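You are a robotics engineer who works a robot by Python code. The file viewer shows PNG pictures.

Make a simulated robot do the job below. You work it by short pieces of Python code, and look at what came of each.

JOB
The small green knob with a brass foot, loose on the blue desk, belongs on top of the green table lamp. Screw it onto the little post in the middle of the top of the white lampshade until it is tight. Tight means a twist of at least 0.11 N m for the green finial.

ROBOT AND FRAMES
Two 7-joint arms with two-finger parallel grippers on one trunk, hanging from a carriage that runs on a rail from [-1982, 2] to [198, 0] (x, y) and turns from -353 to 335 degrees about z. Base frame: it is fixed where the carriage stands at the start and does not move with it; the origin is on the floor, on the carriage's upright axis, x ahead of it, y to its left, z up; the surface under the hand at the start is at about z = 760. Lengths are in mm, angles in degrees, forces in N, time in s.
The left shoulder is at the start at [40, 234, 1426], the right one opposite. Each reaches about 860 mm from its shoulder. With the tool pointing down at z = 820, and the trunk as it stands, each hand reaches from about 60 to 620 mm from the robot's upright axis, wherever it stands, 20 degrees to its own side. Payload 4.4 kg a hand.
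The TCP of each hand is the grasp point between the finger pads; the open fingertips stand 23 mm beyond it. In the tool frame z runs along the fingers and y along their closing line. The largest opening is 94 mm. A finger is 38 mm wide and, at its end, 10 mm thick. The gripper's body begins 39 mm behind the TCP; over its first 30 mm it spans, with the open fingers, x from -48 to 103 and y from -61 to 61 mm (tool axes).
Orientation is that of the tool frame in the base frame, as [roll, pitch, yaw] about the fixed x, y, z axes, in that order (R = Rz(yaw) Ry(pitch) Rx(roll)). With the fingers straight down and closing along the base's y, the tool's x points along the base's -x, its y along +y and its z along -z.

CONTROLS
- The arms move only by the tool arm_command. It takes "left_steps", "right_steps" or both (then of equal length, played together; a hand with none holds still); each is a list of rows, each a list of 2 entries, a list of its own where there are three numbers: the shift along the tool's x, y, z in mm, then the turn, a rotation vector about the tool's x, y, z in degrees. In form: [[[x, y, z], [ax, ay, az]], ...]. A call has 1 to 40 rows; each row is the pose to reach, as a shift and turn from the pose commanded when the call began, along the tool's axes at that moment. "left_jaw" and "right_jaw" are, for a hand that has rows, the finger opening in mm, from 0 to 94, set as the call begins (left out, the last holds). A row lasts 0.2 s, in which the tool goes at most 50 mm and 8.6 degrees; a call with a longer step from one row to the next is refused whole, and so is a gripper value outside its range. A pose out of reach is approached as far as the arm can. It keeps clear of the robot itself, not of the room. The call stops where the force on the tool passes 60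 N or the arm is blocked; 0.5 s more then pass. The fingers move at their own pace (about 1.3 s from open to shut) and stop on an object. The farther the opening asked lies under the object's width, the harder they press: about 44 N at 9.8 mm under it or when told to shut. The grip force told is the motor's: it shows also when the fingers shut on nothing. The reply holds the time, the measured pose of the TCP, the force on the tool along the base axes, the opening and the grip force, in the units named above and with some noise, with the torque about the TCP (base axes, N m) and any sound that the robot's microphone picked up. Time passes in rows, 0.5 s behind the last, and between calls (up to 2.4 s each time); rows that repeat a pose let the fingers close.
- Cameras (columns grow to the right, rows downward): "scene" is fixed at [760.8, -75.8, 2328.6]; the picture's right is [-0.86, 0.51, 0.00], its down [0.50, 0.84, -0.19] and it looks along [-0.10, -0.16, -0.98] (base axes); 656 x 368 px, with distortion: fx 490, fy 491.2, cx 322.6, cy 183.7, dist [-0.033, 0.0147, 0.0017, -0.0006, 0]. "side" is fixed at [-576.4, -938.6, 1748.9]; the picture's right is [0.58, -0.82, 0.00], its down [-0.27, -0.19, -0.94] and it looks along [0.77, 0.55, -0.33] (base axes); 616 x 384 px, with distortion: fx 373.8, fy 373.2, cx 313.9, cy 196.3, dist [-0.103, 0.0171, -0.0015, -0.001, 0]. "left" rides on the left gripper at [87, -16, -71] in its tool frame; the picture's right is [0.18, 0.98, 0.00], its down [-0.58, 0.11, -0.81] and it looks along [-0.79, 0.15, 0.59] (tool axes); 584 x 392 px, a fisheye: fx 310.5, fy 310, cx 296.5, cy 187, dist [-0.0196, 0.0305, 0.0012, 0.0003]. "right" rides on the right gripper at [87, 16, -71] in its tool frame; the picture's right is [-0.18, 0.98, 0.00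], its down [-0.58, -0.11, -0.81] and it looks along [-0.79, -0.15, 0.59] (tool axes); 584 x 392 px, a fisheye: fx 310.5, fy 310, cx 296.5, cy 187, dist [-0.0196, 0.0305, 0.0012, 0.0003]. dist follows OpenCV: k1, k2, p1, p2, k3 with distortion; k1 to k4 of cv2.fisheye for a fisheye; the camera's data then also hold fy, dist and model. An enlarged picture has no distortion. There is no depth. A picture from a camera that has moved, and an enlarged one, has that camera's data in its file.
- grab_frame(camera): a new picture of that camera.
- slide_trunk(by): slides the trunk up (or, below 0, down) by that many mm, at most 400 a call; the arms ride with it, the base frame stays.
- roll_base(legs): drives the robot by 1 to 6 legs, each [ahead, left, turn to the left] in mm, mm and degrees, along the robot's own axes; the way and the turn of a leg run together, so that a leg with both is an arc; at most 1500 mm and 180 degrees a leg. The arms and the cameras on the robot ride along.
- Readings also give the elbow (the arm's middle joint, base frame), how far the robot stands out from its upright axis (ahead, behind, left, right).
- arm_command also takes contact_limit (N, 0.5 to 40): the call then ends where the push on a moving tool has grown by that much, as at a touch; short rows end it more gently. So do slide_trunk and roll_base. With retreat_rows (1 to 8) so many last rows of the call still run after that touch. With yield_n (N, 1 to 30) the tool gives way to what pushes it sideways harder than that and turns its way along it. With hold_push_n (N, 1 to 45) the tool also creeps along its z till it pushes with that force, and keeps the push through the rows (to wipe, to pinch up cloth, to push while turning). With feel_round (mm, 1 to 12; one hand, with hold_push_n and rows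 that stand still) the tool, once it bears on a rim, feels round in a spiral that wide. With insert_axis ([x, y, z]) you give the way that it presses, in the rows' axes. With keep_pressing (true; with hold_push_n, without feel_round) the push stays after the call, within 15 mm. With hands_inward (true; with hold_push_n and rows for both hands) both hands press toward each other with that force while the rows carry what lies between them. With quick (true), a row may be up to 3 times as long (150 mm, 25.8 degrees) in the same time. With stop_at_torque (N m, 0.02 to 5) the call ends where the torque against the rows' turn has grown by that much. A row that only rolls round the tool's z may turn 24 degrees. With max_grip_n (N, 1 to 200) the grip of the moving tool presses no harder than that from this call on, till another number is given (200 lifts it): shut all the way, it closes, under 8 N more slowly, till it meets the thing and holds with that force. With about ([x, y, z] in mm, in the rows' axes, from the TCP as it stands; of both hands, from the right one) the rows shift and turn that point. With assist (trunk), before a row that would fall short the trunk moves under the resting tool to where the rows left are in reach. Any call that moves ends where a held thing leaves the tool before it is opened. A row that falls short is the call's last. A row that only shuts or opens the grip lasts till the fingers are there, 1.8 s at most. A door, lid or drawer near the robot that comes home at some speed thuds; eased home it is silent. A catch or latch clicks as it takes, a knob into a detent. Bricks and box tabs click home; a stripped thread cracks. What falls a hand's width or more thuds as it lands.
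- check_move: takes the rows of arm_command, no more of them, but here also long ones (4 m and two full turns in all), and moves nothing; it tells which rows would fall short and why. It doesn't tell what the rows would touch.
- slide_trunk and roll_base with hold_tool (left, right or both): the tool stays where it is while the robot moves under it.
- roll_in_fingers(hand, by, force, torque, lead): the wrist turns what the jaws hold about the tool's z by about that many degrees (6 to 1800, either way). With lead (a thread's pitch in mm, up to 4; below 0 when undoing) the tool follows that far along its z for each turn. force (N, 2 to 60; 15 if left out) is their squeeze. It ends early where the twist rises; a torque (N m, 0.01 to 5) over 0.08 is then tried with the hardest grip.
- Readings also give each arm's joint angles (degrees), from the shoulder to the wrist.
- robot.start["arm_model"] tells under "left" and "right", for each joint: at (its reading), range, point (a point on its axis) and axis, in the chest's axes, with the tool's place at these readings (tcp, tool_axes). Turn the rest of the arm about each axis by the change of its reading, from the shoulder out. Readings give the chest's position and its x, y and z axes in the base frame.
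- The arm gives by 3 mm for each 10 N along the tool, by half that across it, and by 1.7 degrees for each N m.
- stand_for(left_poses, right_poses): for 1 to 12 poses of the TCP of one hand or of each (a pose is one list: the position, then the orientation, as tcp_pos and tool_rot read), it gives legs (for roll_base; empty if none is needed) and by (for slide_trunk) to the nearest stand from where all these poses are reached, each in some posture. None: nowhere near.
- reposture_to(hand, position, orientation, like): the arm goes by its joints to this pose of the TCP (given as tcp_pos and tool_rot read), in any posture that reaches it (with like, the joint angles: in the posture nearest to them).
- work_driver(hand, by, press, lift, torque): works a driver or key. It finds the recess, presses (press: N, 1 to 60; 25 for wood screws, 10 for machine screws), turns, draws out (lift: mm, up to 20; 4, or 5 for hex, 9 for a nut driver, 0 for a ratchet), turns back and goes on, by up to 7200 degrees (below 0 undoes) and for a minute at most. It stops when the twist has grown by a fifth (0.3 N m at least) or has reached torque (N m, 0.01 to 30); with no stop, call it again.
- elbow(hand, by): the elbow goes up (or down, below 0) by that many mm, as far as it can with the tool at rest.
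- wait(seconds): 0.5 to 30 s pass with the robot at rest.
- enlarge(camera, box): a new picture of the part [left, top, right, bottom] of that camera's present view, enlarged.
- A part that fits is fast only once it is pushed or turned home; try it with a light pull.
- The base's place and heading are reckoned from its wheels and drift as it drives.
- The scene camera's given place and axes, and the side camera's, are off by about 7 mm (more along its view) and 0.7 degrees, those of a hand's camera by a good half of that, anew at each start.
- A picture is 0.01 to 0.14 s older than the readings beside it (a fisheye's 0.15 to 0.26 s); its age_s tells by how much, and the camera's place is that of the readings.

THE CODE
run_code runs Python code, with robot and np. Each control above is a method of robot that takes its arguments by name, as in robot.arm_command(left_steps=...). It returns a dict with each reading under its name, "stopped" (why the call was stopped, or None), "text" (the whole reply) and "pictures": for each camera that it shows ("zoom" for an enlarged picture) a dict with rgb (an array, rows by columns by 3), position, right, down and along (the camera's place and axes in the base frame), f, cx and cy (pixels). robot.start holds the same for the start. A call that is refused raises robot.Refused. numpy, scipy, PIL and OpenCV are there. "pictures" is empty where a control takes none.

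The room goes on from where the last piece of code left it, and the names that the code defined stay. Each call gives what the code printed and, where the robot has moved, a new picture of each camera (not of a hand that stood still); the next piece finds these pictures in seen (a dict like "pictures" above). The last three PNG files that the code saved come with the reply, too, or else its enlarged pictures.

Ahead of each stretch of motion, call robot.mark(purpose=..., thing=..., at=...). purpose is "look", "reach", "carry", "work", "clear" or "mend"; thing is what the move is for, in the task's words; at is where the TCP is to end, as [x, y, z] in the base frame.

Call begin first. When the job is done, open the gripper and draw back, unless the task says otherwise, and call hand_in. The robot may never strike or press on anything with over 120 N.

Request:
begin()

```text
The code runs in /workdir/runs/start0.
t: 0.0
left_tcp_pos: [376.6, 47.5, 1695.3]
left_tool_rot: [180.0, 0.0, -179.9]
left_ft_force: [0.6, -0.2, -0.1]
left_ft_torque: [0.01, 0.0, 0.01]
left_finger_gap: 94.0
left_finger_force: 0.1
left_joint angles: [137.4, 17.6, -82.8, 79.7, -45.3, 115.2, -104.2]
left_elbow: [286.3, 320.7, 1698.0]
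right_tcp_pos: [378.8, -313.7, 1000.2]
right_tool_rot: [-180.0, 0.0, -179.9]
right_ft_force: [-0.1, 0.2, -1.0]
right_ft_torque: [0.04, 0.01, -0.02]
right_finger_gap: 94.0
right_finger_force: 0.1
right_joint angles: [13.6, 51.3, -38.5, 113.7, 47.8, -88.9, 42.0]
right_elbow: [121.8, -516.2, 1188.6]
trunk travel left (down, up): [-563.0, 207.0]
robot x, y, heading: [-0.3, 3.2, -0.1]
stands out: [434.0, 94.0, 391.0, 599.0]
chest position: [-0.5, 0.6, 1426.7]
chest axes: [[1.0, 0.0, 0.0], [0.0, 1.0, 0.0], [0.0, 0.0, 1.0]]
at 0 s; pictures: scene, right, left, side
```

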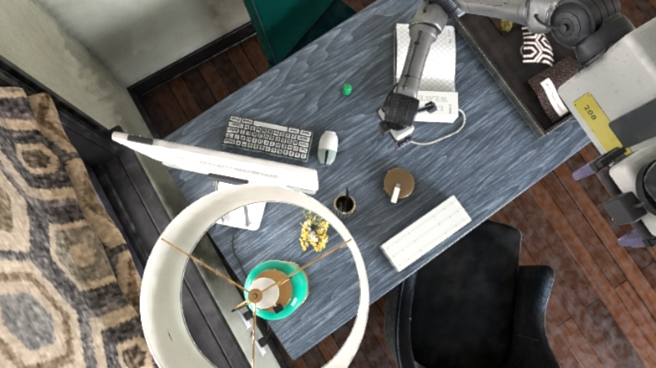

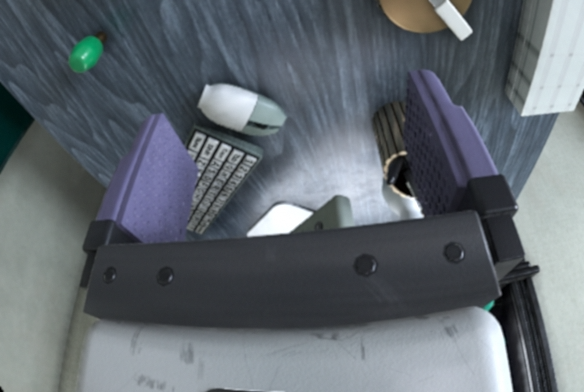

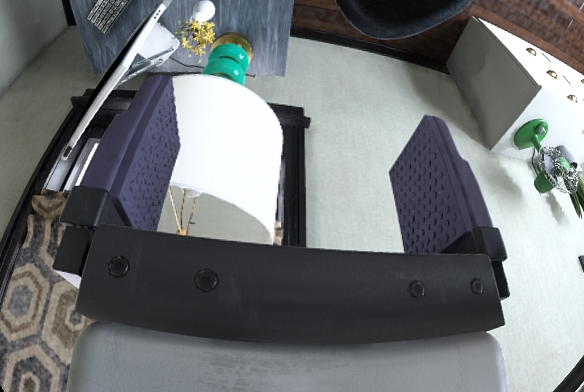

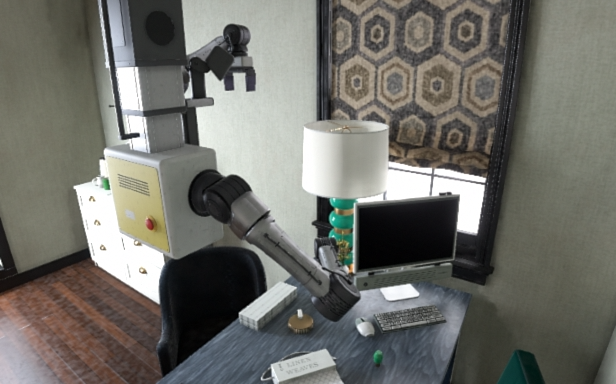

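```python
import numpy as np, cv2, json
from PIL import Image
print(robot.start.keys())
print({k:(v if k not in('pictures','text') else None) for k,v in robot.start.items()})
for c,p in robot.start['pictures'].items():
    print(c,{k:(v if k!='rgb' else v.shape) for k,v in p.items()})
Z={}
def zoom(name,cam,box):
    r=robot.enlarge(camera=cam,box=box)
    p=r['pictures']['zoom']
    Z[name]=p
    Image.fromarray(p['rgb']).save(name+'.png')
    print(name,{k:(v if k!='rgb' else v.shape) for k,v in p.items()})
    return p
zoom('s_fin','scene',[317,70,377,110])
zoom('d_fin','side',[348,338,408,378])
zoom('r_fin','right',[40,15,140,90])
```

```text
dict_keys(['stopped', 'text', 't', 'left_tcp_pos', 'left_tool_rot', 'left_ft_force', 'left_ft_torque', 'left_finger_gap', 'left_finger_force', 'left_joint angles', 'left_elbow', 'right_tcp_pos', 'right_tool_rot', 'right_ft_force', 'right_ft_torque', 'right_finger_gap', 'right_finger_force', 'right_joint angles', 'right_elbow', 'trunk travel left (down, up)', 'robot x, y, heading', 'stands out', 'chest position', 'chest axes', 'pictures', 'arm_model'])
{'stopped': None, 'text': None, 't': 0.0, 'left_tcp_pos': [376.6, 47.5, 1695.3], 'left_tool_rot': [180.0, 0.0, -179.9], 'left_ft_force': [0.6, -0.2, -0.1], 'left_ft_torque': [0.01, 0.0, 0.01], 'left_finger_gap': 94.0, 'left_finger_force': 0.1, 'left_joint angles': [137.4, 17.6, -82.8, 79.7, -45.3, 115.2, -104.2], 'left_elbow': [286.3, 320.7, 1698.0], 'right_tcp_pos': [378.8, -313.7, 1000.2], 'right_tool_rot': [-180.0, 0.0, -179.9], 'right_ft_force': [-0.1, 0.2, -1.0], 'right_ft_torque': [0.04, 0.01, -0.02], 'right_finger_gap': 94.0, 'right_finger_force': 0.1, 'right_joint angles': [13.6, 51.3, -38.5, 113.7, 47.8, -88.9, 42.0], 'right_elbow': [121.8, -516.2, 1188.6], 'trunk travel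 left (down, up)': [-563.0, 207.0], 'robot x, y, heading': [-0.3, 3.2, -0.1], 'stands out': [434.0, 94.0, 391.0, 599.0], 'chest position': [-0.5, 0.6, 1426.7], 'chest axes': [[1.0, 0.0, 0.0], [0.0, 1.0, 0.0], [0.0, 0.0, 1.0]], 'pictures': None, 'arm_model': {'left': {'at': [137.4, 17.57, -82.75, 79.72, -45.33, 115.16, -104.23], 'range': [[-66.0, 170.0], [-23.0, 147.0], [-147.0, 147.0], [2.0, 144.0], [-164.0, 164.0], [-115.0, 115.0], [-172.0, 172.0]], 'point': [[40.0, 161.4, 0.0], [40.0, 234.4, 0.0], [112.5, 268.3, 78.9], [285.1, 317.8, 272.4], [327.6, 241.1, 336.7], [377.0, 47.1, 431.0], [377.0, 47.0, 376.0]], 'axis': [[0.0, -1.0, 0.0], [-0.7361, 0.0, 0.6769], [-0.6453, -0.3019, -0.7018], [0.756, -0.1203, -0.6434], [-0.2233, 0.8766, -0.4262], [0.9691, 0.2468, 0.0], [-0.0002, 0.0012, 1.0]], 'slides': [False, False, False, False, False, False, False], 'tcp': [377.0, 46.9, 269.0], 'tool_axes': [[-1.0, -0.001, -0.0002], [-0.001, 1.0, -0.0012], [0.0002, -0.0012, -1.0]]}, 'right': {'at': [13.65, 51.35, -38.5, 113.71, 47.76, -88.9, 42.05], 'range': [[-66.0, 170.0], [-23.0, 147.0], [-147.0, 147.0], [2.0, 144.0], [-164.0, 164.0], [-115.0, 115.0], [-172.0, 172.0]], 'point': [[40.0, -161.4, 0.0], [40.0, -234.3, 0.0], [56.6, -322.1, -68.2], [122.6, -514.7, -236.3], [215.1, -462.3, -259.3], [379.3, -314.0, -263.6], [379.4, -314.1, -318.6]], 'axis': [[0.0, -1.0, 0.0], [-0.9718, 0.0, -0.236], [0.1474, -0.7809, -0.607], [0.4608, -0.4888, 0.7408], [0.7421, 0.67, -0.0195], [0.6702, -0.7422, 0.0008], [0.0004, -0.0008, -1.0]], 'slides': [False, False, False, False, False, False, False], 'tcp': [379.4, -314.2, -425.6], 'tool_axes': [[-1.0, -0.0006, -0.0004], [-0.0006, 1.0, -0.0008], [0.0004, -0.0008, -1.0]]}}}
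scene {'position': array([ 760.8,  -75.8, 2328.6]), 'right': array([-0.8591,  0.5118,  0.    ]), 'down': array([ 0.5027,  0.8438, -0.1877]), 'along': array([-0.0961, -0.1613, -0.9822]), 'f': 490.0, 'cx': 322.6, 'cy': 183.7, 'fy': 491.2, 'dist': array([-0.033 ,  0.0147,  0.0017, -0.0006,  0.    ]), 'model': 'radial', 'age_s': 0.114, 'rgb': (368, 656, 3)}
right {'position': array([ 293. , -297.6, 1071.6]), 'right': array([ 1.840e-01,  9.829e-01, -8.000e-04]), 'down': array([ 0.5814, -0.1082,  0.8064]), 'along': array([ 0.7925, -0.1489, -0.5914]), 'f': 310.5, 'cx': 296.5, 'cy': 187.0, 'fy': 310.0, 'dist': array([-0.0196,  0.0305,  0.0012,  0.0003]), 'model': 'fisheye', 'age_s': 0.185, 'rgb': (392, 584, 3)}
left {'position': array([ 288.8,   30.5, 1765.3]), 'right': array([-0.1854,  0.9826, -0.002 ]), 'down': array([0.5811, 0.1112, 0.8062]), 'along': array([ 0.7924,  0.1483, -0.5916]), 'f': 310.5, 'cx': 296.5, 'cy': 187.0, 'fy': 310.0, 'dist': array([-0.0196,  0.0305,  0.0012,  0.0003]), 'model': 'fisheye', 'age_s': 0.219, 'rgb': (392, 584, 3)}
side {'position': array([-576.4, -938.6, 1748.9]), 'right': array([ 0.5787, -0.8156,  0.    ]), 'down': array([-0.2725, -0.1934, -0.9425]), 'along': array([ 0.7687,  0.5454, -0.3342]), 'f': 373.8, 'cx': 313.9, 'cy': 196.3, 'fy': 373.2, 'dist': array([-0.103 ,  0.0171, -0.0015, -0.001 ,  0.    ]), 'model': 'radial', 'age_s': 0.118, 'rgb': (384, 616, 3)}
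s_fin {'position': array([ 760.8,  -75.8, 2328.6]), 'right': array([-0.8591,  0.5118,  0.    ]), 'down': array([ 0.5027,  0.8438, -0.1877]), 'along': array([-0.0961, -0.1613, -0.9822]), 'f': 4554.0, 'cx': 100.5, 'cy': 1057.5, 'age_s': 0.114, 'rgb': (373, 656, 3)}
d_fin {'position': array([-576.4, -938.6, 1748.9]), 'right': array([ 0.5787, -0.8156,  0.    ]), 'down': array([-0.2725, -0.1934, -0.9425]), 'along': array([ 0.7687,  0.5454, -0.3342]), 'f': 3278.8, 'cx': -272.0, 'cy': -1267.8, 'age_s': 0.118, 'rgb': (385, 616, 3)}
r_fin {'position': array([ 293. , -297.6, 1071.6]), 'right': array([ 1.840e-01,  9.829e-01, -8.000e-04]), 'down': array([ 0.5814, -0.1082,  0.8064]), 'along': array([ 0.7925, -0.1489, -0.5914]), 'f': 866.3, 'cx': 1081.9, 'cy': 809.8, 'age_s': 0.185, 'rgb': (584, 584, 3)}
at 0 s; pictures: s_fin.png, d_fin.png, r_fin.png
```

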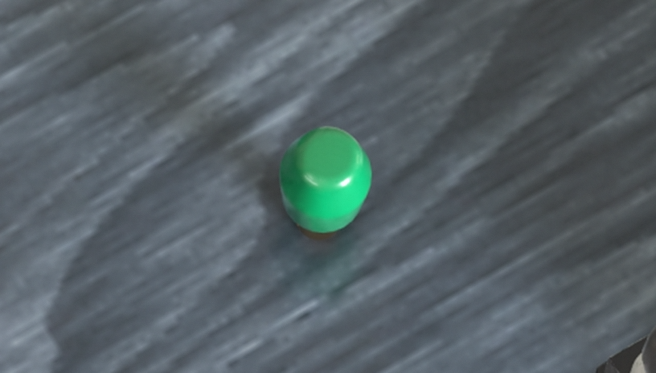

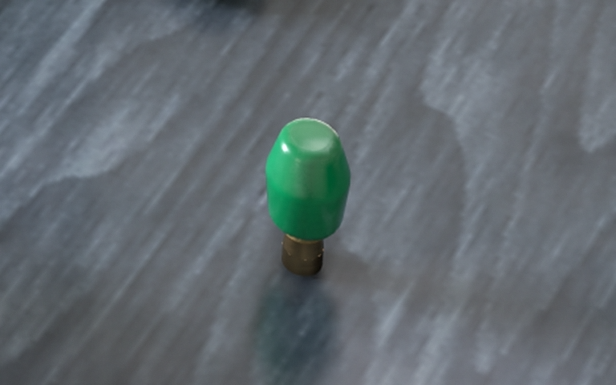

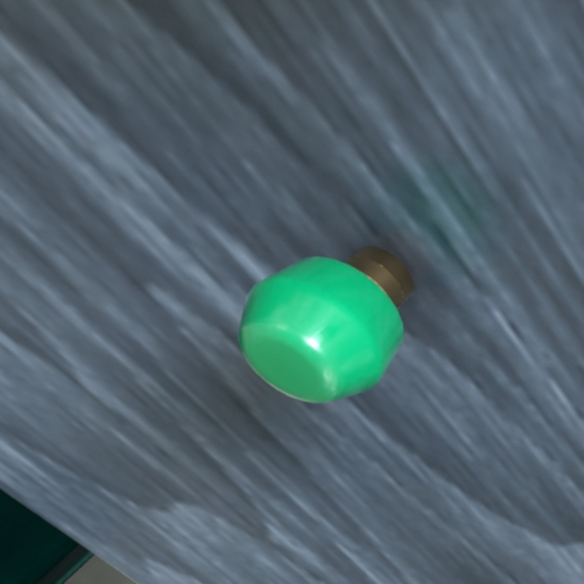

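```python
zoom('s_post','scene',[226,276,286,316])
zoom('d_post','side',[315,110,375,150])
zoom('l_post','left',[145,185,225,255])
```

```text
s_post {'position': array([ 760.8,  -75.8, 2328.6]), 'right': array([-0.8591,  0.5118,  0.    ]), 'down': array([ 0.5027,  0.8438, -0.1877]), 'along': array([-0.0961, -0.1613, -0.9822]), 'f': 4554.0, 'cx': 947.8, 'cy': -856.0, 'age_s': 0.114, 'rgb': (373, 656, 3)}
d_post {'position': array([-576.4, -938.6, 1748.9]), 'right': array([ 0.5787, -0.8156,  0.    ]), 'down': array([-0.2725, -0.1934, -0.9425]), 'along': array([ 0.7687,  0.5454, -0.3342]), 'f': 3541.7, 'cx': 10.8, 'cy': 824.8, 'age_s': 0.118, 'rgb': (385, 616, 3)}
l_post {'position': array([ 288.8,   30.5, 1765.3]), 'right': array([-0.1854,  0.9826, -0.002 ]), 'down': array([0.5811, 0.1112, 0.8062]), 'along': array([ 0.7924,  0.1483, -0.5916]), 'f': 1897.1, 'cx': 1028.8, 'cy': 67.2, 'age_s': 0.219, 'rgb': (584, 584, 3)}
at 0 s; pictures: s_post.png, d_post.png, l_post.png
```

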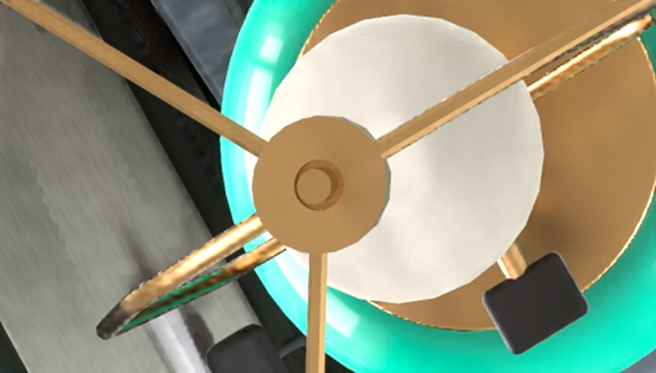

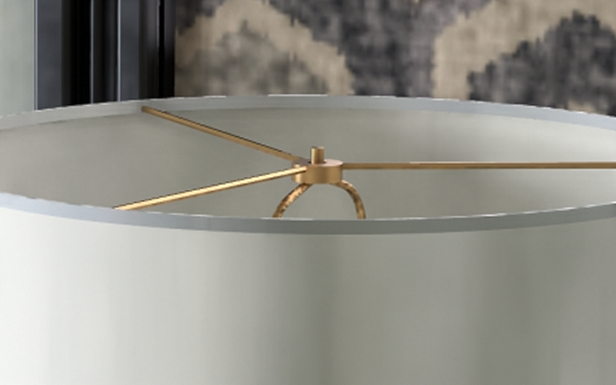

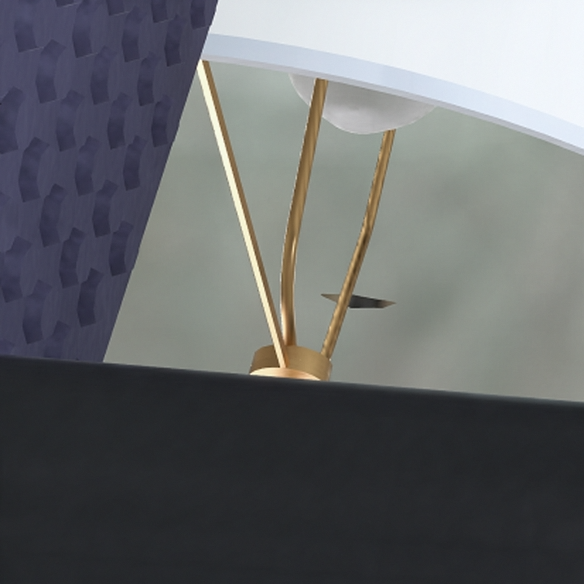

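```python
def ray(p,uv):
    u,v=uv
    if 'dist' in p:
        K=np.array([[p['f'],0,p['cx']],[0,p['fy'],p['cy']],[0,0,1]])
        pt=np.array([[[u,v]]],float)
        if p['model']=='fisheye': x,y=cv2.fisheye.undistortPoints(pt,K,np.array(p['dist']))[0,0]
        else: x,y=cv2.undistortPoints(pt,K,np.array(p['dist']))[0,0]
    else:
        x=(u-p['cx'])/p['f']; y=(v-p['cy'])/p['f']
    d=p['along']+x*p['right']+y*p['down']
    return np.array(p['position'],float),d/np.linalg.norm(d)
def tri(rs):
    A=np.zeros((3,3));b=np.zeros(3)
    for o,d in rs:
        M=np.eye(3)-np.outer(d,d);A+=M;b+=M@o
    X=np.linalg.solve(A,b)
    return X,[round(float(np.linalg.norm(np.cross(X-o,d))),1) for o,d in rs]
def onz(r,z):
    o,d=r;return o+d*(z-o[2])/d[2]
def proj(p,X):
    v=np.array(X)-p['position'];x=v@p['right'];y=v@p['down'];z=v@p['along']
    if 'dist' in p:
        K=np.array([[p['f'],0,p['cx']],[0,p['fy'],p['cy']],[0,0,1]])
        if p['model']=='fisheye':
            return cv2.fisheye.distortPoints(np.array([[[x/z,y/z]]]),K,np.array(p['dist']))[0,0]
        return cv2.projectPoints(np.array([[x,y,z]]),np.zeros(3),np.zeros(3),K,np.array(p['dist']))[0][0,0]
    return np.array([p['cx']+p['f']*x/z,p['cy']+p['f']*y/z])
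np.set_printoptions(precision=2,suppress=True)
print('post top',tri([ray(Z['s_post'],(314,186)),ray(Z['d_post'],(317.5,148))]))
print('hub top',tri([ray(Z['s_post'],(319.5,185)),ray(Z['d_post'],(317.5,163))]))
print('fin top',tri([ray(Z['s_fin'],(328,156)),ray(Z['d_fin'],(310,135)),ray(Z['r_fin'],(285,362))]))
for n,uv in(('s_fin',(328,156)),('d_fin',(310,135)),('r_fin',(285,362))):
    print(n,[onz(ray(Z[n],uv),z) for z in (810,820,830)])
print('fin foot',tri([ray(Z['d_fin'],(302,262)),ray(Z['r_fin'],(386,272))]))
for n,uv in(('d_fin',(302,262)),('r_fin',(386,272))):
    print(n,[onz(ray(Z[n],uv),z) for z in (750,760,770)])
Image.fromarray(robot.start['pictures']['side']['rgb']).resize((1848,1152),Image.LANCZOS).save('a.png')
Image.fromarray(robot.start['pictures']['scene']['rgb']).resize((1968,1104),Image.LANCZOS).save('b.png')
```

```text
post top (array([ 868.56, -100.09, 1495.01]), [9.1, 9.1])
hub top (array([ 868.64, -100.12, 1488.01]), [9.0, 9.0])
fin top (array([ 375.54, -547.83,  822.14]), [11.6, 9.3, 3.1])
s_fin [array([ 377.5 , -562.32,  810.  ]), array([ 380.03, -559.12,  820.  ]), array([ 382.55, -555.92,  830.  ])]
d_fin [array([ 384.65, -533.87,  810.  ]), array([ 374.41, -538.18,  820.  ]), array([ 364.18, -542.49,  830.  ])]
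r_fin [array([ 376.79, -556.51,  810.  ]), array([ 373.59, -546.61,  820.  ]), array([ 370.39, -536.71,  830.  ])]
fin foot (array([ 371.29, -541.5 ,  764.05]), [1.9, 1.9])
d_fin [array([ 382.39, -535.42,  750.  ]), array([ 372.79, -539.46,  760.  ]), array([ 363.19, -543.49,  770.  ])]
r_fin [array([ 376.62, -554.35,  750.  ]), array([ 374.02, -546.37,  760.  ]), array([ 371.42, -538.38,  770.  ])]
at 0 s; pictures: a.png, b.png
```

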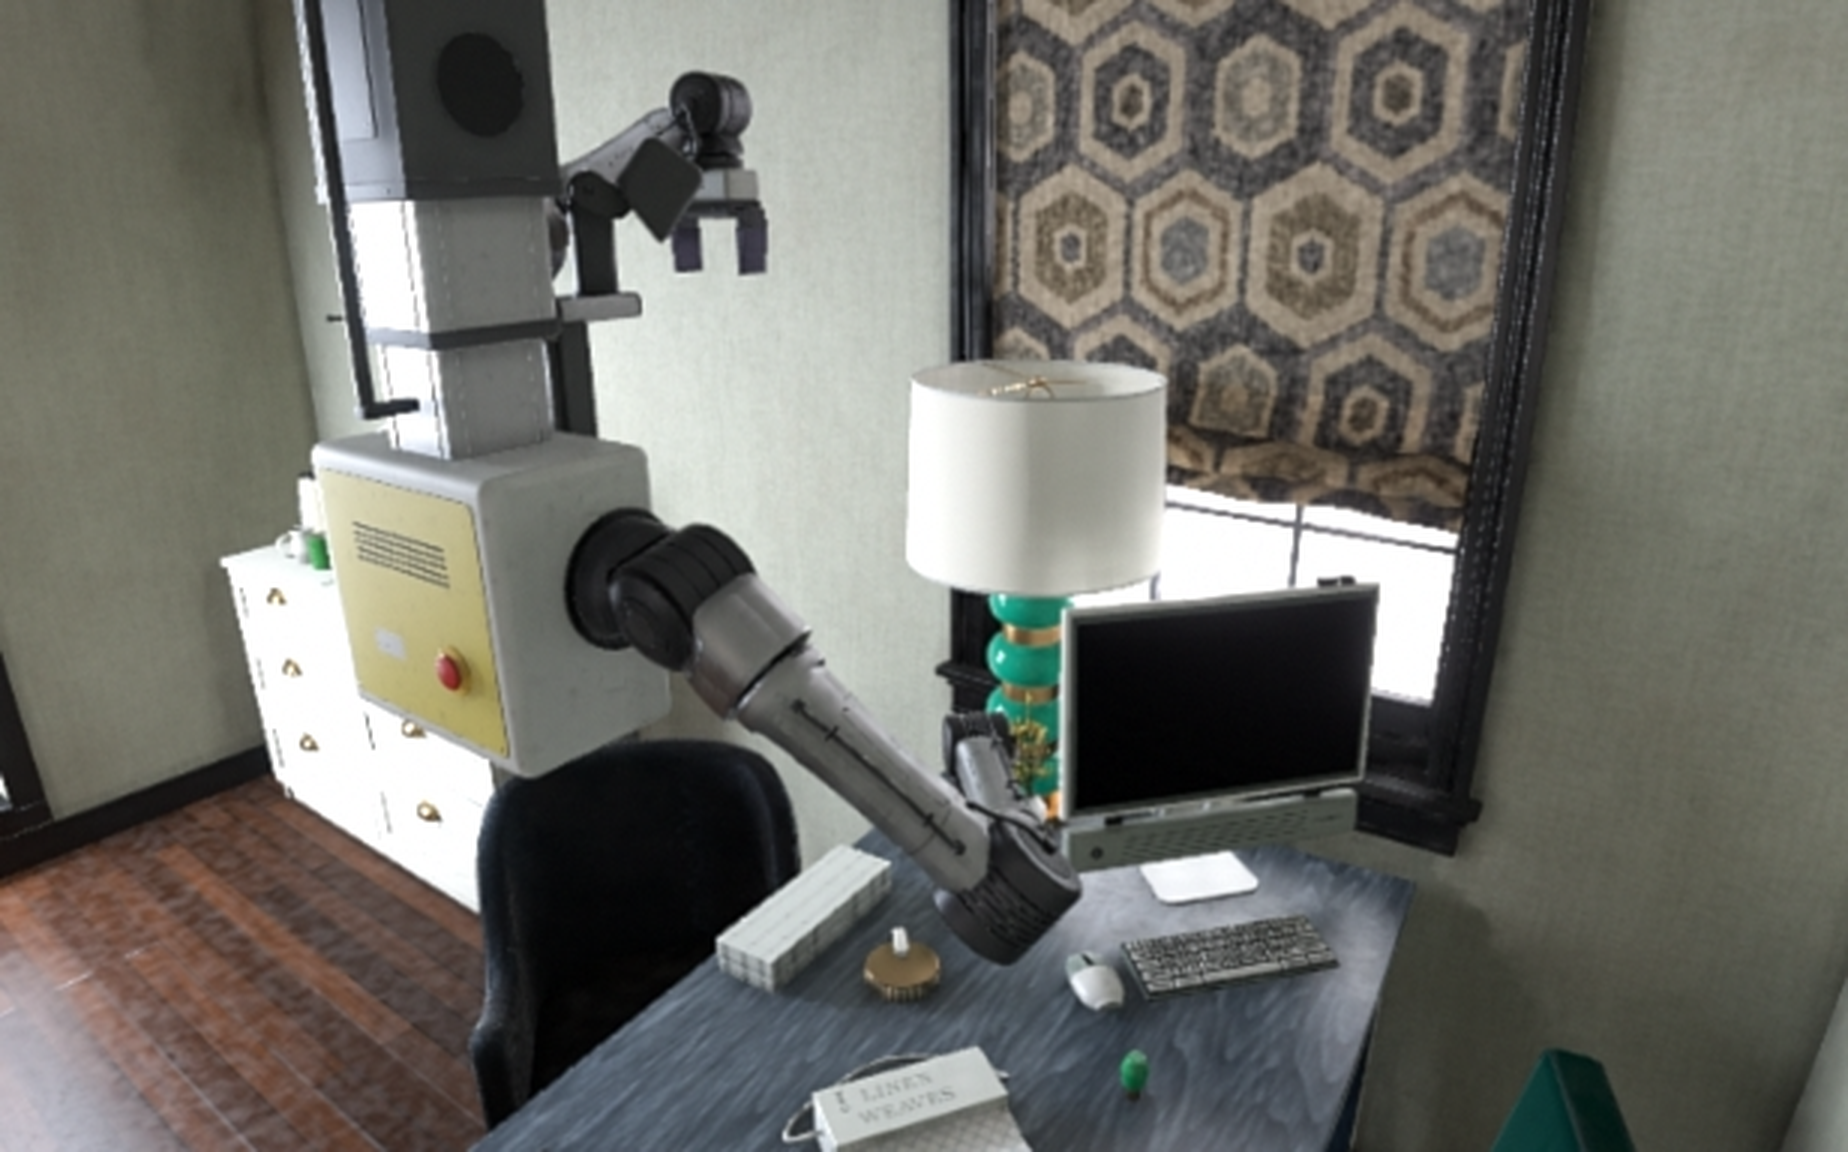

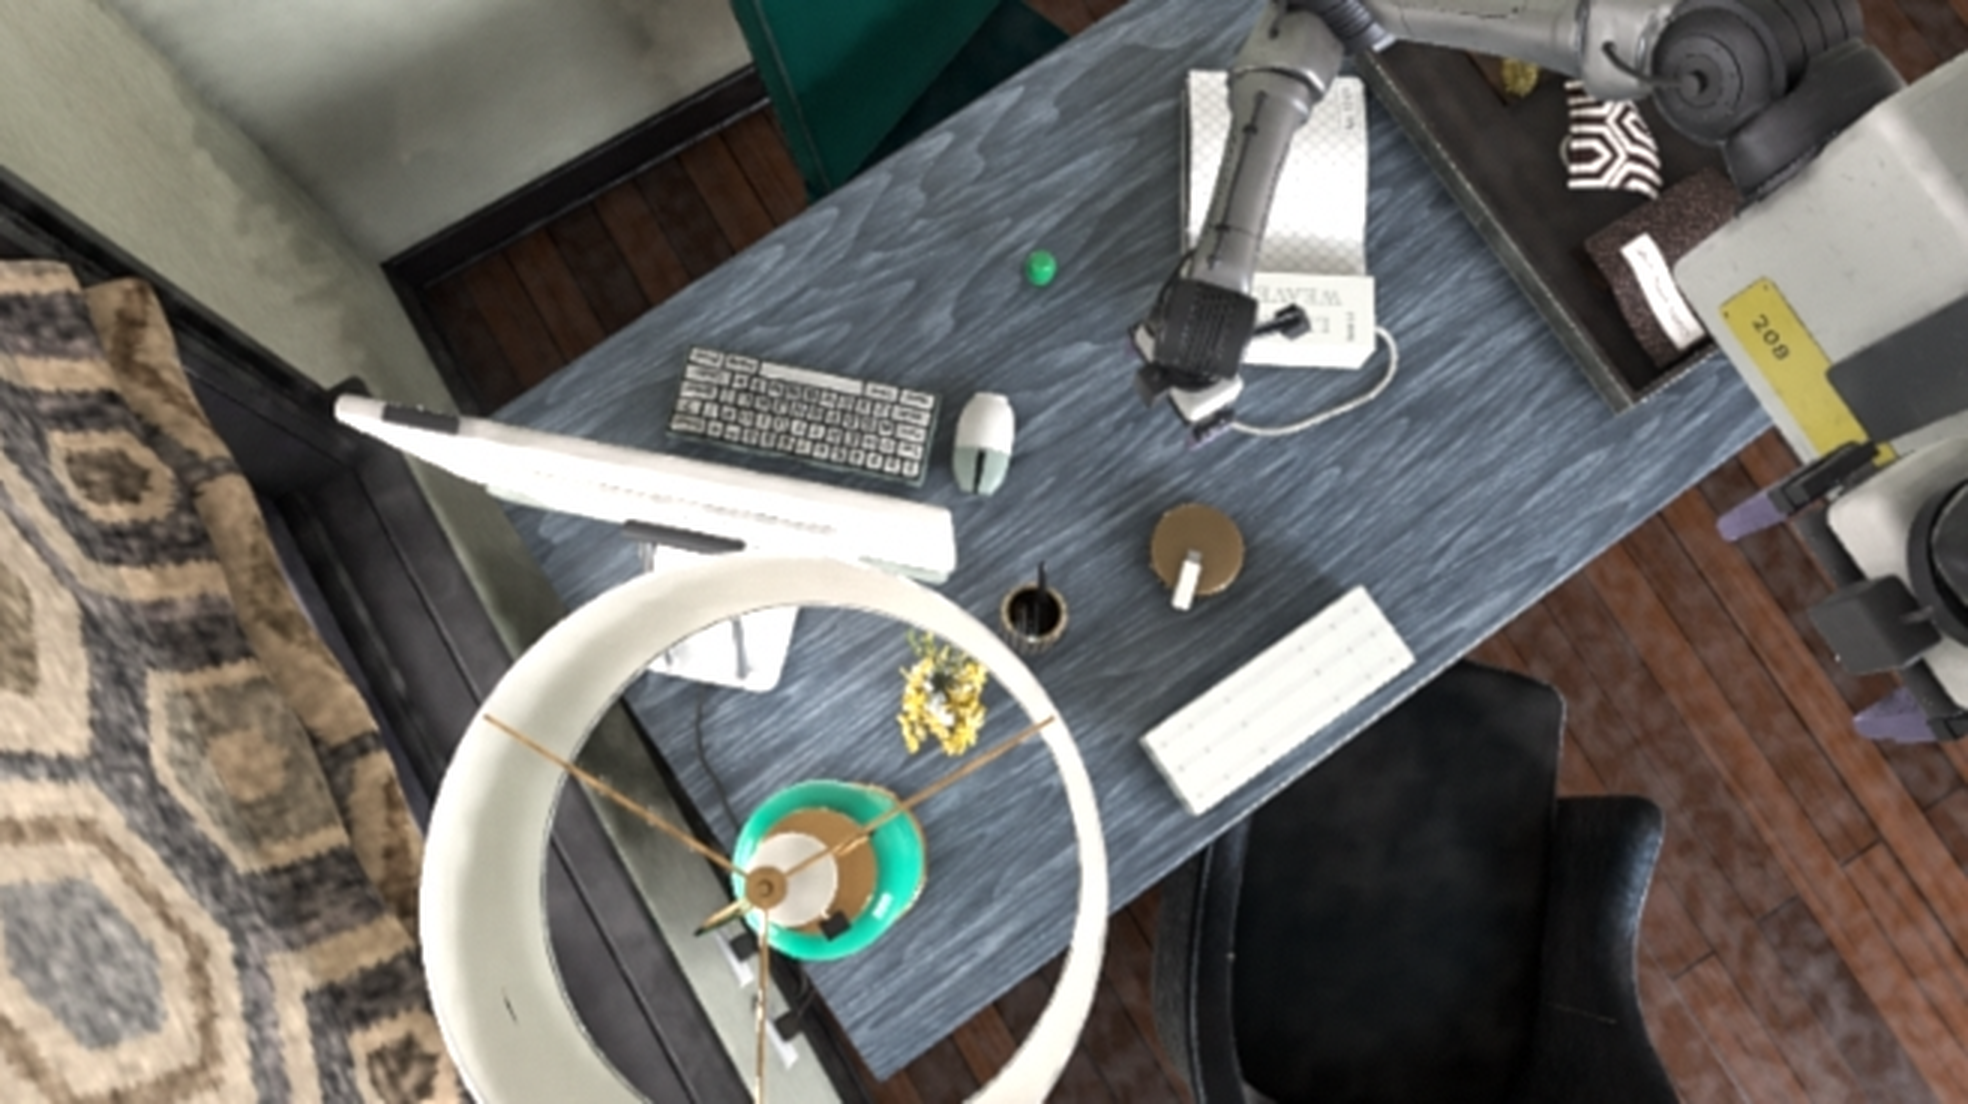

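```python
from scipy.spatial.transform import Rotation as Rot
from scipy.optimize import least_squares
AM=robot.start['arm_model']
def fk(q,side='right'):
    m=AM[side];R=np.eye(3);t=np.zeros(3);pts=[]
    for i in range(7):
        a=np.array(m['axis'][i]);a=a/np.linalg.norm(a);p=np.array(m['point'][i])
        pts.append(R@p+t)
        Ri=Rot.from_rotvec(a*np.radians(q[i]-m['at'][i])).as_matrix()
        t=R@(p-Ri@p)+t;R=R@Ri
    return R@np.array(m['tcp'])+t,R@np.array(m['tool_axes']).T,np.array(pts)
print(fk(robot.start['right_joint angles']))
for yaw in (180,-150,-120,-90,150):
    r=robot.stand_for(right_poses=[[868,-100,1520,180,0,yaw],[868,-100,1600,180,0,yaw]])
    print(yaw,r['text'])
# silhouette fit of the finial
def circ(c,r,n=48,ax=None):
    t=np.linspace(0,2*np.pi,n,endpoint=False)
    return np.array(c)+r*np.stack([np.cos(t),np.sin(t),0*t],1)
def projN(p,X): return np.array([proj(p,x) for x in X])
def draw(p,curves,name,scale=2):
    im=cv2.resize(p['rgb'],None,fx=scale,fy=scale,interpolation=cv2.INTER_CUBIC).copy()
    for c in curves:
        uv=(projN(p,c)+0.5)*scale-0.5
        cv2.polylines(im,[np.round(uv*16).astype(np.int32)],True,(255,0,0),1,cv2.LINE_AA,4)
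    Image.fromarray(im).save(name)
prof=[(0,8),(16,8),(16,11),(38,16.5),(60,10.5)]
draw(Z['r_fin'],[circ((373.7,-546.5,760+h),r) for h,r in prof],'a.png')
draw(Z['d_fin'],[circ((373.6,-538.8,760+h),r) for h,r in prof],'b.png',3)
```

```text
(array([ 378.98, -313.73, -426.  ]), array([[-1., -0., -0.],
       [-0.,  1.,  0.],
       [ 0.,  0., -1.]]), array([[  40.  , -161.4 ,    0.  ],
       [  40.  , -234.3 ,    0.  ],
       [  56.56, -322.04,  -68.29],
       [ 122.45, -514.48, -236.61],
       [ 214.93, -462.06, -259.66],
       [ 379.11, -313.74, -264.  ],
       [ 379.13, -313.77, -319.  ]]))
180 legs: [[194.7, -0.2, 0.0], [0.0, 0.0, 30.0]]
by: 200.0
-150 legs: [[194.7, -0.2, 0.0], [0.0, 0.0, 30.0]]
by: 200.0
-120 legs: [[194.7, -0.2, 0.0], [0.0, 0.0, 30.0]]
by: 200.0
-90 legs: [[194.7, -0.2, 0.0], [0.0, 0.0, 30.0]]
by: 200.0
150 legs: [[194.7, -0.2, 0.0], [0.0, 0.0, 30.0]]
by: 200.0
at 0 s; pictures: scene, side, a.png, b.png
```

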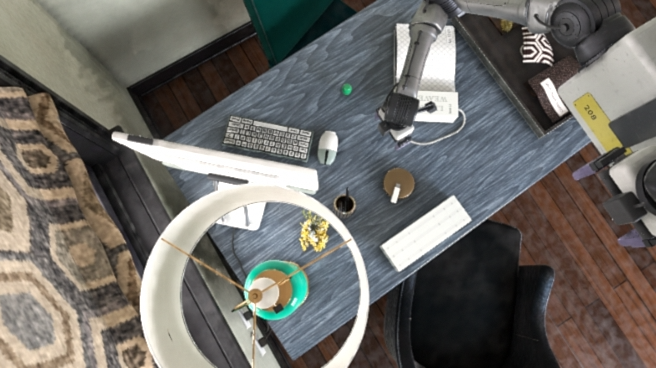

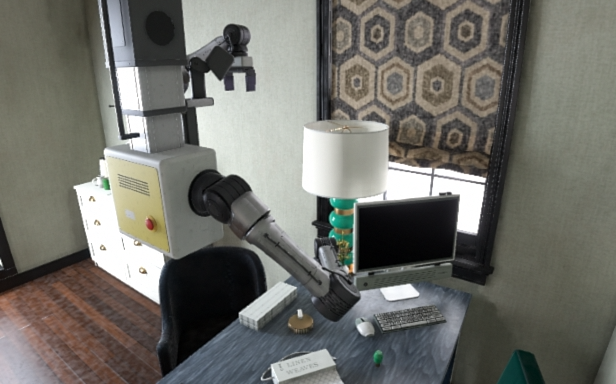

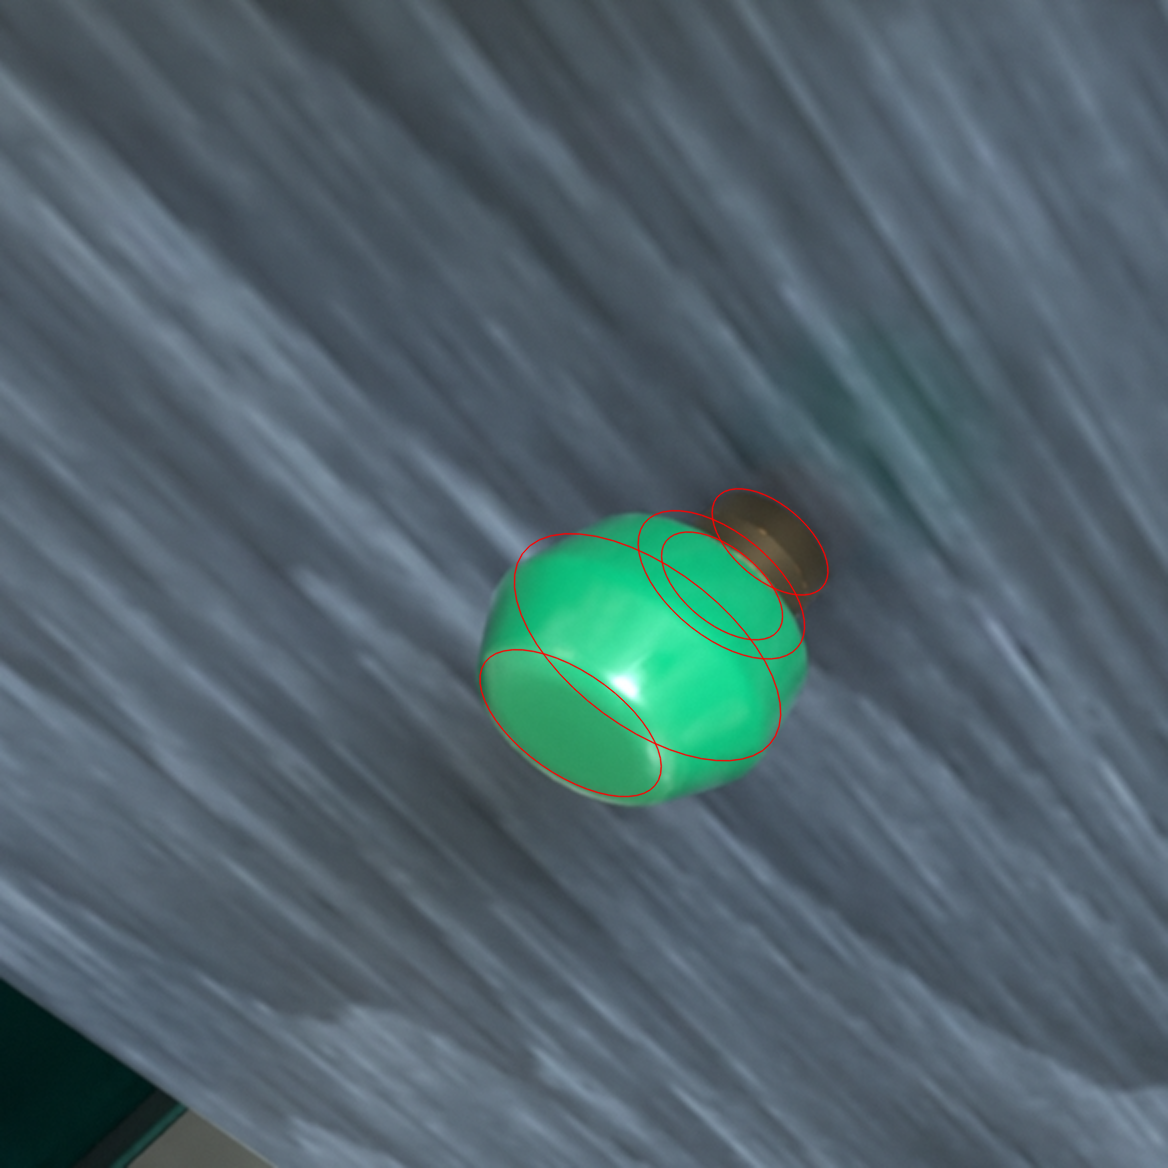

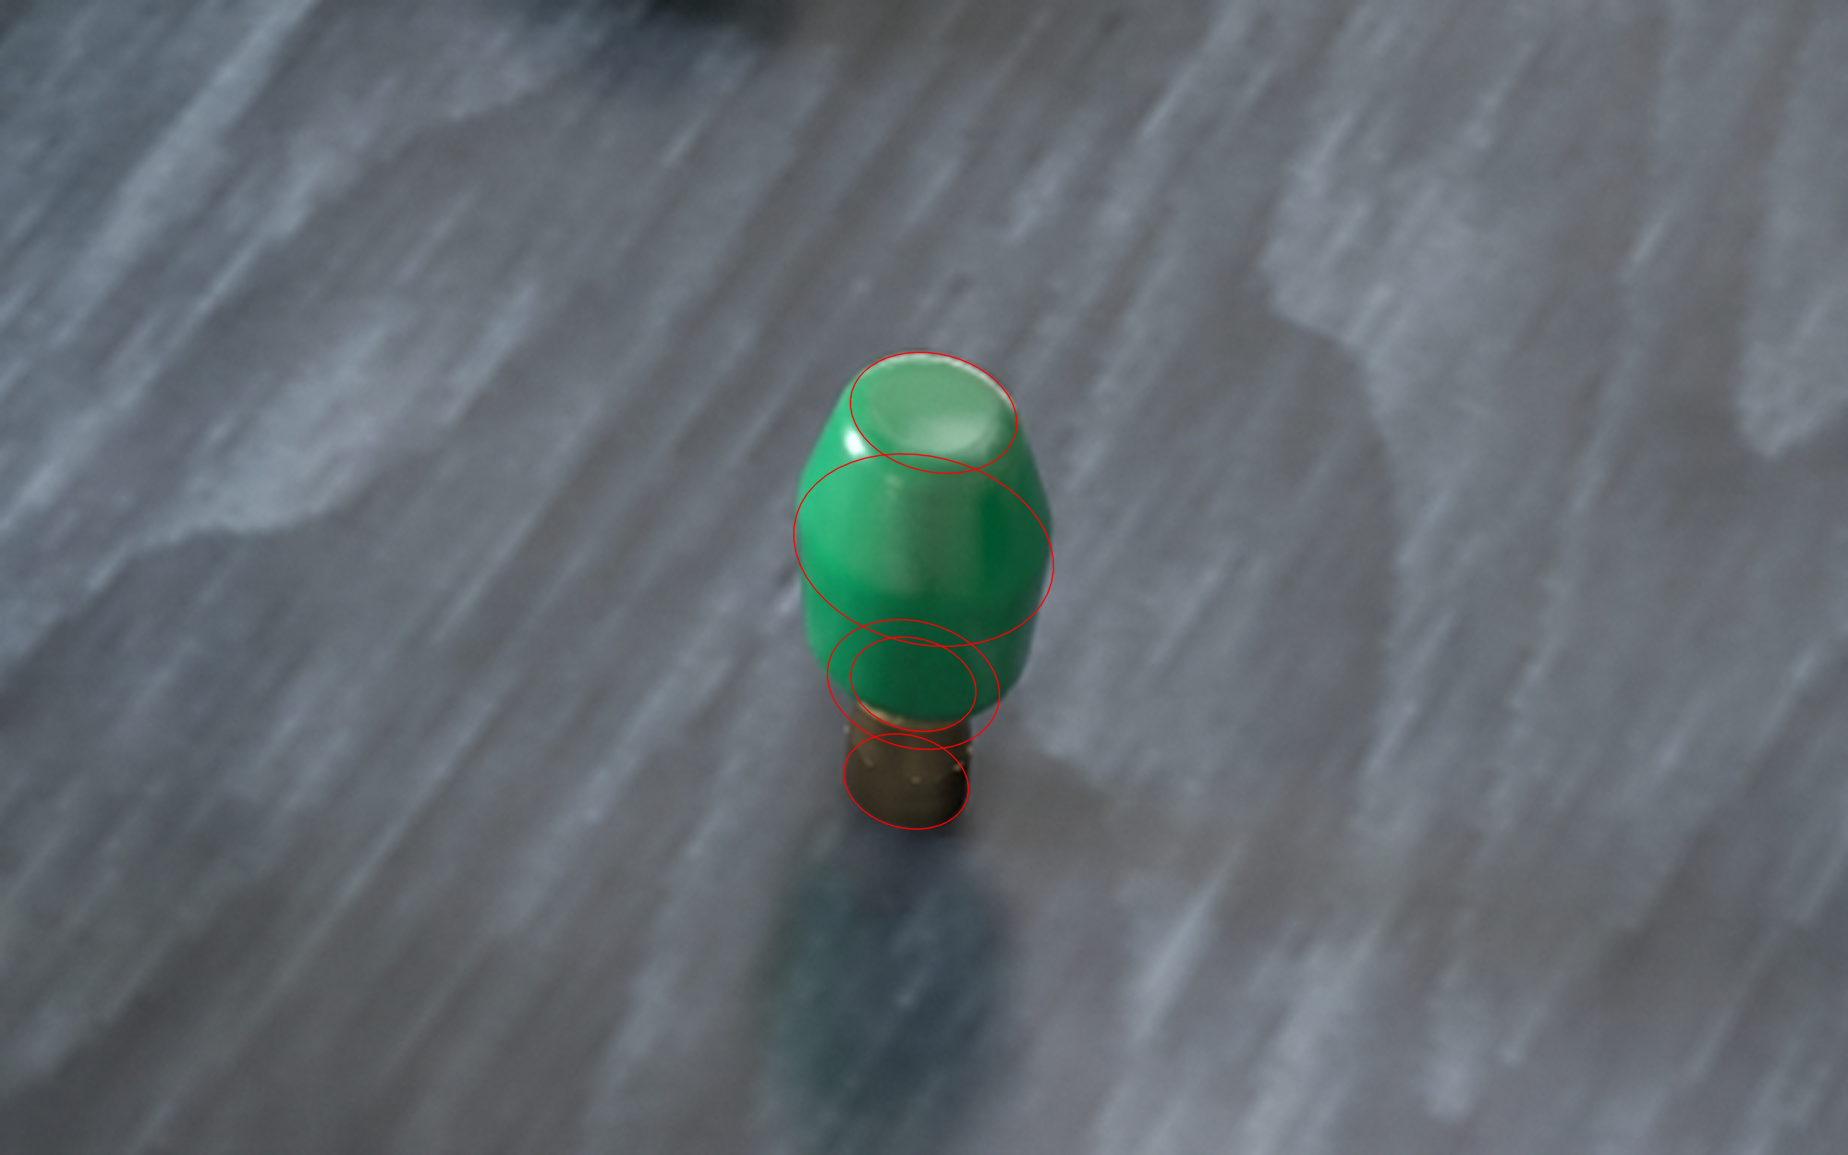

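```python
def Rof(rpy): return Rot.from_euler('xyz',rpy,degrees=True).as_matrix()
rng=np.array(AM['right']['range'])
def ik(P,R,q0,w=0.02,elz=None):
    def f(q):
        p,r,pts=fk(q)
        e=[p-P,300*Rot.from_matrix(r@R.T).as_rotvec(),w*(q-q0)]
        if elz is not None: e.append([0.1*(pts[3][2]-elz)])
        return np.concatenate(e)
    s=least_squares(f,np.clip(q0,rng[:,0]+1,rng[:,1]-1),bounds=(rng[:,0],rng[:,1]))
    p,r,pts=fk(s.x);return s.x,np.linalg.norm(p-P),pts
for hd in (0,10,15,20,30):
    Rb=Rof([0,0,hd]);C=np.array([195,0,1627.])
    for z in (1525,1600):
        P=Rb.T@(np.array([868,-100,z])-C)
        q,e,pts=ik(P,Rb.T@Rof([180,0,180]),np.array([85,20,-70,60,0,-100,30.]))
        print(hd,z,P,q,round(e,1),Rb@pts[3]+C)
S=robot.start['pictures']
def t2(a,b): return tri([ray(S['scene'],np.array(a)/3),ray(S['side'],np.array(b)/3)])
print('mon top right',t2((335,402),(1378,586)))
print('mon bottom left',t2((950,512),(1064,866)))
print('mon top left',[onz(ray(S['side'],np.array((1066,612))/3),z) for z in (1200,1230,1260)])
print('shade rim',[onz(ray(S['scene'],np.array(a)/3),1490) for a in ((420,920),(1108,890),(790,553))])
```

```text
0 1525 [ 673. -100. -102.] [  77.43    6.35  -45.61   55.15   52.01 -115.     34.98] 0.0 [ 605.53 -253.58 1566.86]
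0 1600 [ 673. -100.  -27.] [  88.69    7.36  -55.08   50.09   65.   -115.     36.7 ] 0.0 [ 610.08 -256.89 1636.41]
10 1525 [ 645.41 -215.35 -102.  ] [  76.05   24.62  -51.43   70.42   65.   -115.     45.8 ] 0.0 [ 638.14 -295.7  1561.41]
10 1600 [ 645.41 -215.35  -27.  ] [  88.19   25.64  -60.93   66.4    76.23 -115.     47.28] 0.0 [ 643.45 -298.43 1631.19]
15 1525 [ 624.19 -270.78 -102.  ] [  74.76   32.96  -51.68   76.75   68.91 -115.     49.72] 0.0 [ 651.97 -309.8  1559.64]
15 1600 [ 624.19 -270.78  -27.  ] [  87.85   34.09  -61.94   72.98   79.71 -115.     51.16] 0.0 [ 657.58 -312.33 1629.51]
20 1525 [ 598.21 -324.15 -102.  ] [  72.9    41.02  -50.72   82.47   72.02 -115.     52.96] 0.0 [ 664.12 -320.8  1558.19]
20 1600 [ 598.21 -324.15  -27.  ] [  87.39   42.34  -62.29   78.85   82.54 -115.     54.39] 0.0 [ 670.03 -323.16 1628.13]
30 1525 [ 532.84 -423.1  -102.  ] [  66.03   56.48  -44.53   92.32   76.76 -115.     57.66] 0.0 [ 682.87 -335.5  1555.94]
30 1600 [ 532.84 -423.1   -27.  ] [  85.78   58.56  -61.33   88.86   87.04 -115.     59.09] 0.0 [ 689.34 -337.65 1625.93]
mon top right (array([1010.64, -596.43, 1229.48]), [14.0, 14.0])
mon bottom left (array([ 602.15, -336.73,  882.41]), [23.3, 23.3])
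mon top left [array([ 707.52, -238.94, 1200.  ]), array([ 637.34, -277.18, 1230.  ]), array([ 567.17, -315.42, 1260.  ])]
shade rim [array([1047.38, -190.61, 1490.  ]), array([ 709.71,   -8.88, 1490.  ]), array([ 768.03, -265.43, 1490.  ])]
at 0 s; pictures: none, as the robot has not moved
```

```python
def rows_from(P0,R0,poses):
    out=[]
    for P,R in poses:
        out.append([[round(float(v),3) for v in R0.T@(np.array(P,float)-P0)],[round(float(v),3) for v in Rot.from_matrix(R0.T@R).as_rotvec(degrees=True)]])
    return out
P0=np.array(robot.start['right_tcp_pos']);R0=Rof(robot.start['right_tool_rot'])
D=lambda yaw:Rof([180,0,yaw])
for tgt in ((673,-100),(645,-215),(598,-324),(533,-423)):
    poses=[((373,-546,870),D(180)),((373,-546,800),D(180)),((373,-546,1100),D(180)),((450,-480,1350),D(170)),((*tgt,1400),D(160)),((*tgt,1325),D(160))]
    r=robot.check_move(right_steps=rows_from(P0,R0,poses))
    print(tgt,r['text'])
r=robot.grab_frame(camera='right');print(r.keys());print(r['text'])
```

```text
(673, -100) every row is in reach
(645, -215) every row is in reach
(598, -324) every row is in reach
(533, -423) every row is in reach
dict_keys(['stopped', 'text', 'taken', 'pictures'])
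taken
at 0 s; pictures: scene, side
```

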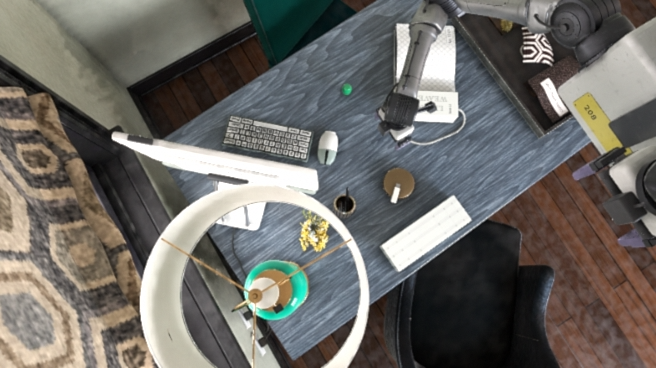

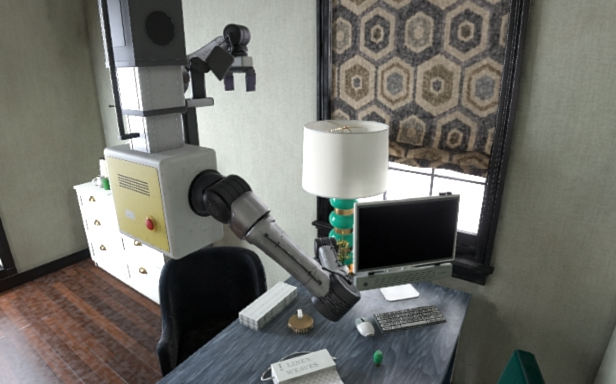

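```python
from scipy.spatial.transform import Slerp
def bez(ctrl,n=400):
    c=np.array(ctrl,float);t=np.linspace(0,1,n)[:,None,None]
    c=np.repeat(c[None],n,0)
    while c.shape[1]>1: c=(1-t)*c[:,:-1]+t*c[:,1:]
    return c[:,0]
def path(ctrl,Ra,Rb,n):
    c=bez(ctrl);s=np.r_[0,np.cumsum(np.linalg.norm(np.diff(c,axis=0),axis=1))]
    u=(1-np.cos(np.pi*np.arange(1,n+1)/n))/2
    sl=Slerp([0,1],Rot.from_matrix([Ra,Rb]))
    return [(np.array([np.interp(ui*s[-1],s,c[:,k]) for k in range(3)]),sl(min(ui,1)).as_matrix()) for ui in u]
CP,CR=P0.copy(),R0.copy()
def go(ctrl,R,n,**kw):
    global CP,CR,last
    ps=path([CP]+[np.array(c,float) for c in ctrl],CR,R,n)
    last=robot.arm_command(right_steps=rows_from(CP,CR,ps),**kw)
    CP,CR=ps[-1]
    print(last['text']);return last
robot.mark(purpose='reach',thing='green finial',at=[373.5,-546.5,802])
r1=go([(373.5,-546.5,980),(373.5,-546.5,868)],D(180),11,right_jaw=60)
```

```text
t: 2.6
left_tcp_pos: [376.6, 47.5, 1695.3]
left_tool_rot: [180.0, 0.0, -179.9]
left_ft_force: [0.5, 0.0, -0.1]
left_ft_torque: [0.01, -0.02, 0.02]
left_finger_gap: 94.0
left_finger_force: 0.0
left_joint angles: [137.4, 17.6, -82.8, 79.7, -45.3, 115.2, -104.2]
left_elbow: [286.3, 320.7, 1698.0]
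right_tcp_pos: [372.2, -546.4, 867.3]
right_tool_rot: [-180.0, 0.0, -179.9]
right_ft_force: [0.2, -0.1, -0.4]
right_ft_torque: [0.01, -0.02, -0.01]
right_finger_gap: 59.7
right_finger_force: 0.1
right_joint angles: [8.1, 55.4, -34.0, 71.6, 60.6, -60.1, 2.6]
right_elbow: [97.6, -533.1, 1206.5]
right joints allow a turn about the tool's z of: [260.0, -180.0]
trunk travel left (down, up): [-563.0, 207.0]
robot x, y, heading: [-0.3, 3.2, -0.1]
stands out: [425.0, 94.0, 391.0, 620.0]
chest position: [-0.5, 0.6, 1426.7]
chest axes: [[1.0, 0.0, 0.0], [0.0, 1.0, 0.0001], [0.0, -0.0001, 1.0]]
at 3 s; pictures: scene, right, side
```

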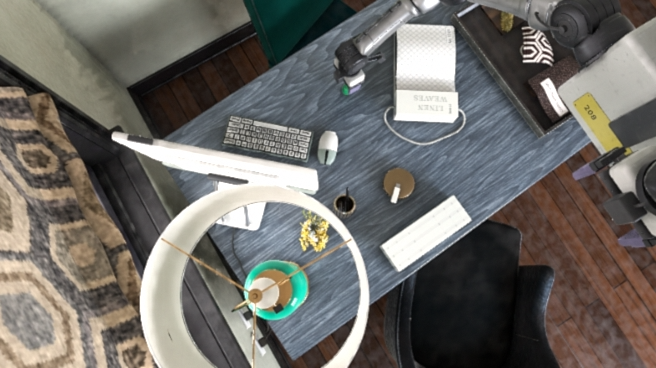

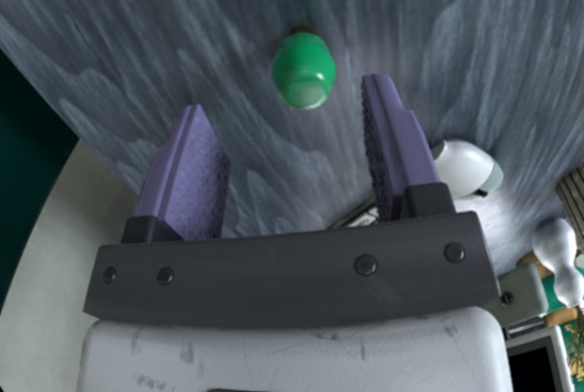

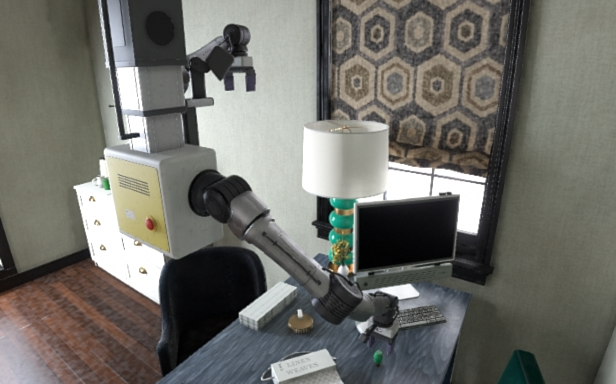

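```python
zoom('r_fin2','right',[250,15,360,125])
zoom('d_fin2','side',[345,310,415,375])
zoom('r_fing','right',[130,20,450,260])
R_pre=seen['right']
prof=[(0,8),(21.5,14),(42,16.3),(60,10.5)]
draw(Z['r_fin2'],[circ((373.7,-546.5,760+h),r) for h,r in prof],'a.png')
draw(Z['d_fin2'],[circ((373.6,-538.8,760+h),r) for h,r in prof],'b.png')
Pm=np.array(r1['right_tcp_pos']);Rm=Rof(r1['right_tool_rot'])
T=lambda v:Pm+Rm@np.array(v,float)
draw(Z['r_fing'],[np.array([T((0,s*29.85,23)),T((0,s*29.85,-39))]) for s in(-1,1)]+[np.array([T((0,-40,23)),T((0,40,23))])],'c.png')
```

```text
r_fin2 {'position': array([ 284.7, -529.8,  940.3]), 'right': array([0.18, 0.98, 0.  ]), 'down': array([ 0.58, -0.11,  0.81]), 'along': array([ 0.79, -0.15, -0.59]), 'f': 1358.8, 'cx': 248.4, 'cy': 859.4, 'age_s': 0.166, 'rgb': (584, 584, 3)}
d_fin2 {'position': array([-576.4, -938.6, 1748.9]), 'right': array([ 0.58, -0.82,  0.  ]), 'down': array([-0.27, -0.19, -0.94]), 'along': array([ 0.77,  0.55, -0.33]), 'f': 2049.2, 'cx': -65.5, 'cy': -631.7, 'age_s': 0.099, 'rgb': (385, 616, 3)}
r_fing {'position': array([ 284.7, -529.8,  940.3]), 'right': array([0.18, 0.98, 0.  ]), 'down': array([ 0.58, -0.11,  0.81]), 'along': array([ 0.79, -0.15, -0.59]), 'f': 456.6, 'cx': 306.4, 'cy': 384.7, 'age_s': 0.166, 'rgb': (584, 584, 3)}
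at 3 s; pictures: a.png, b.png, c.png
```

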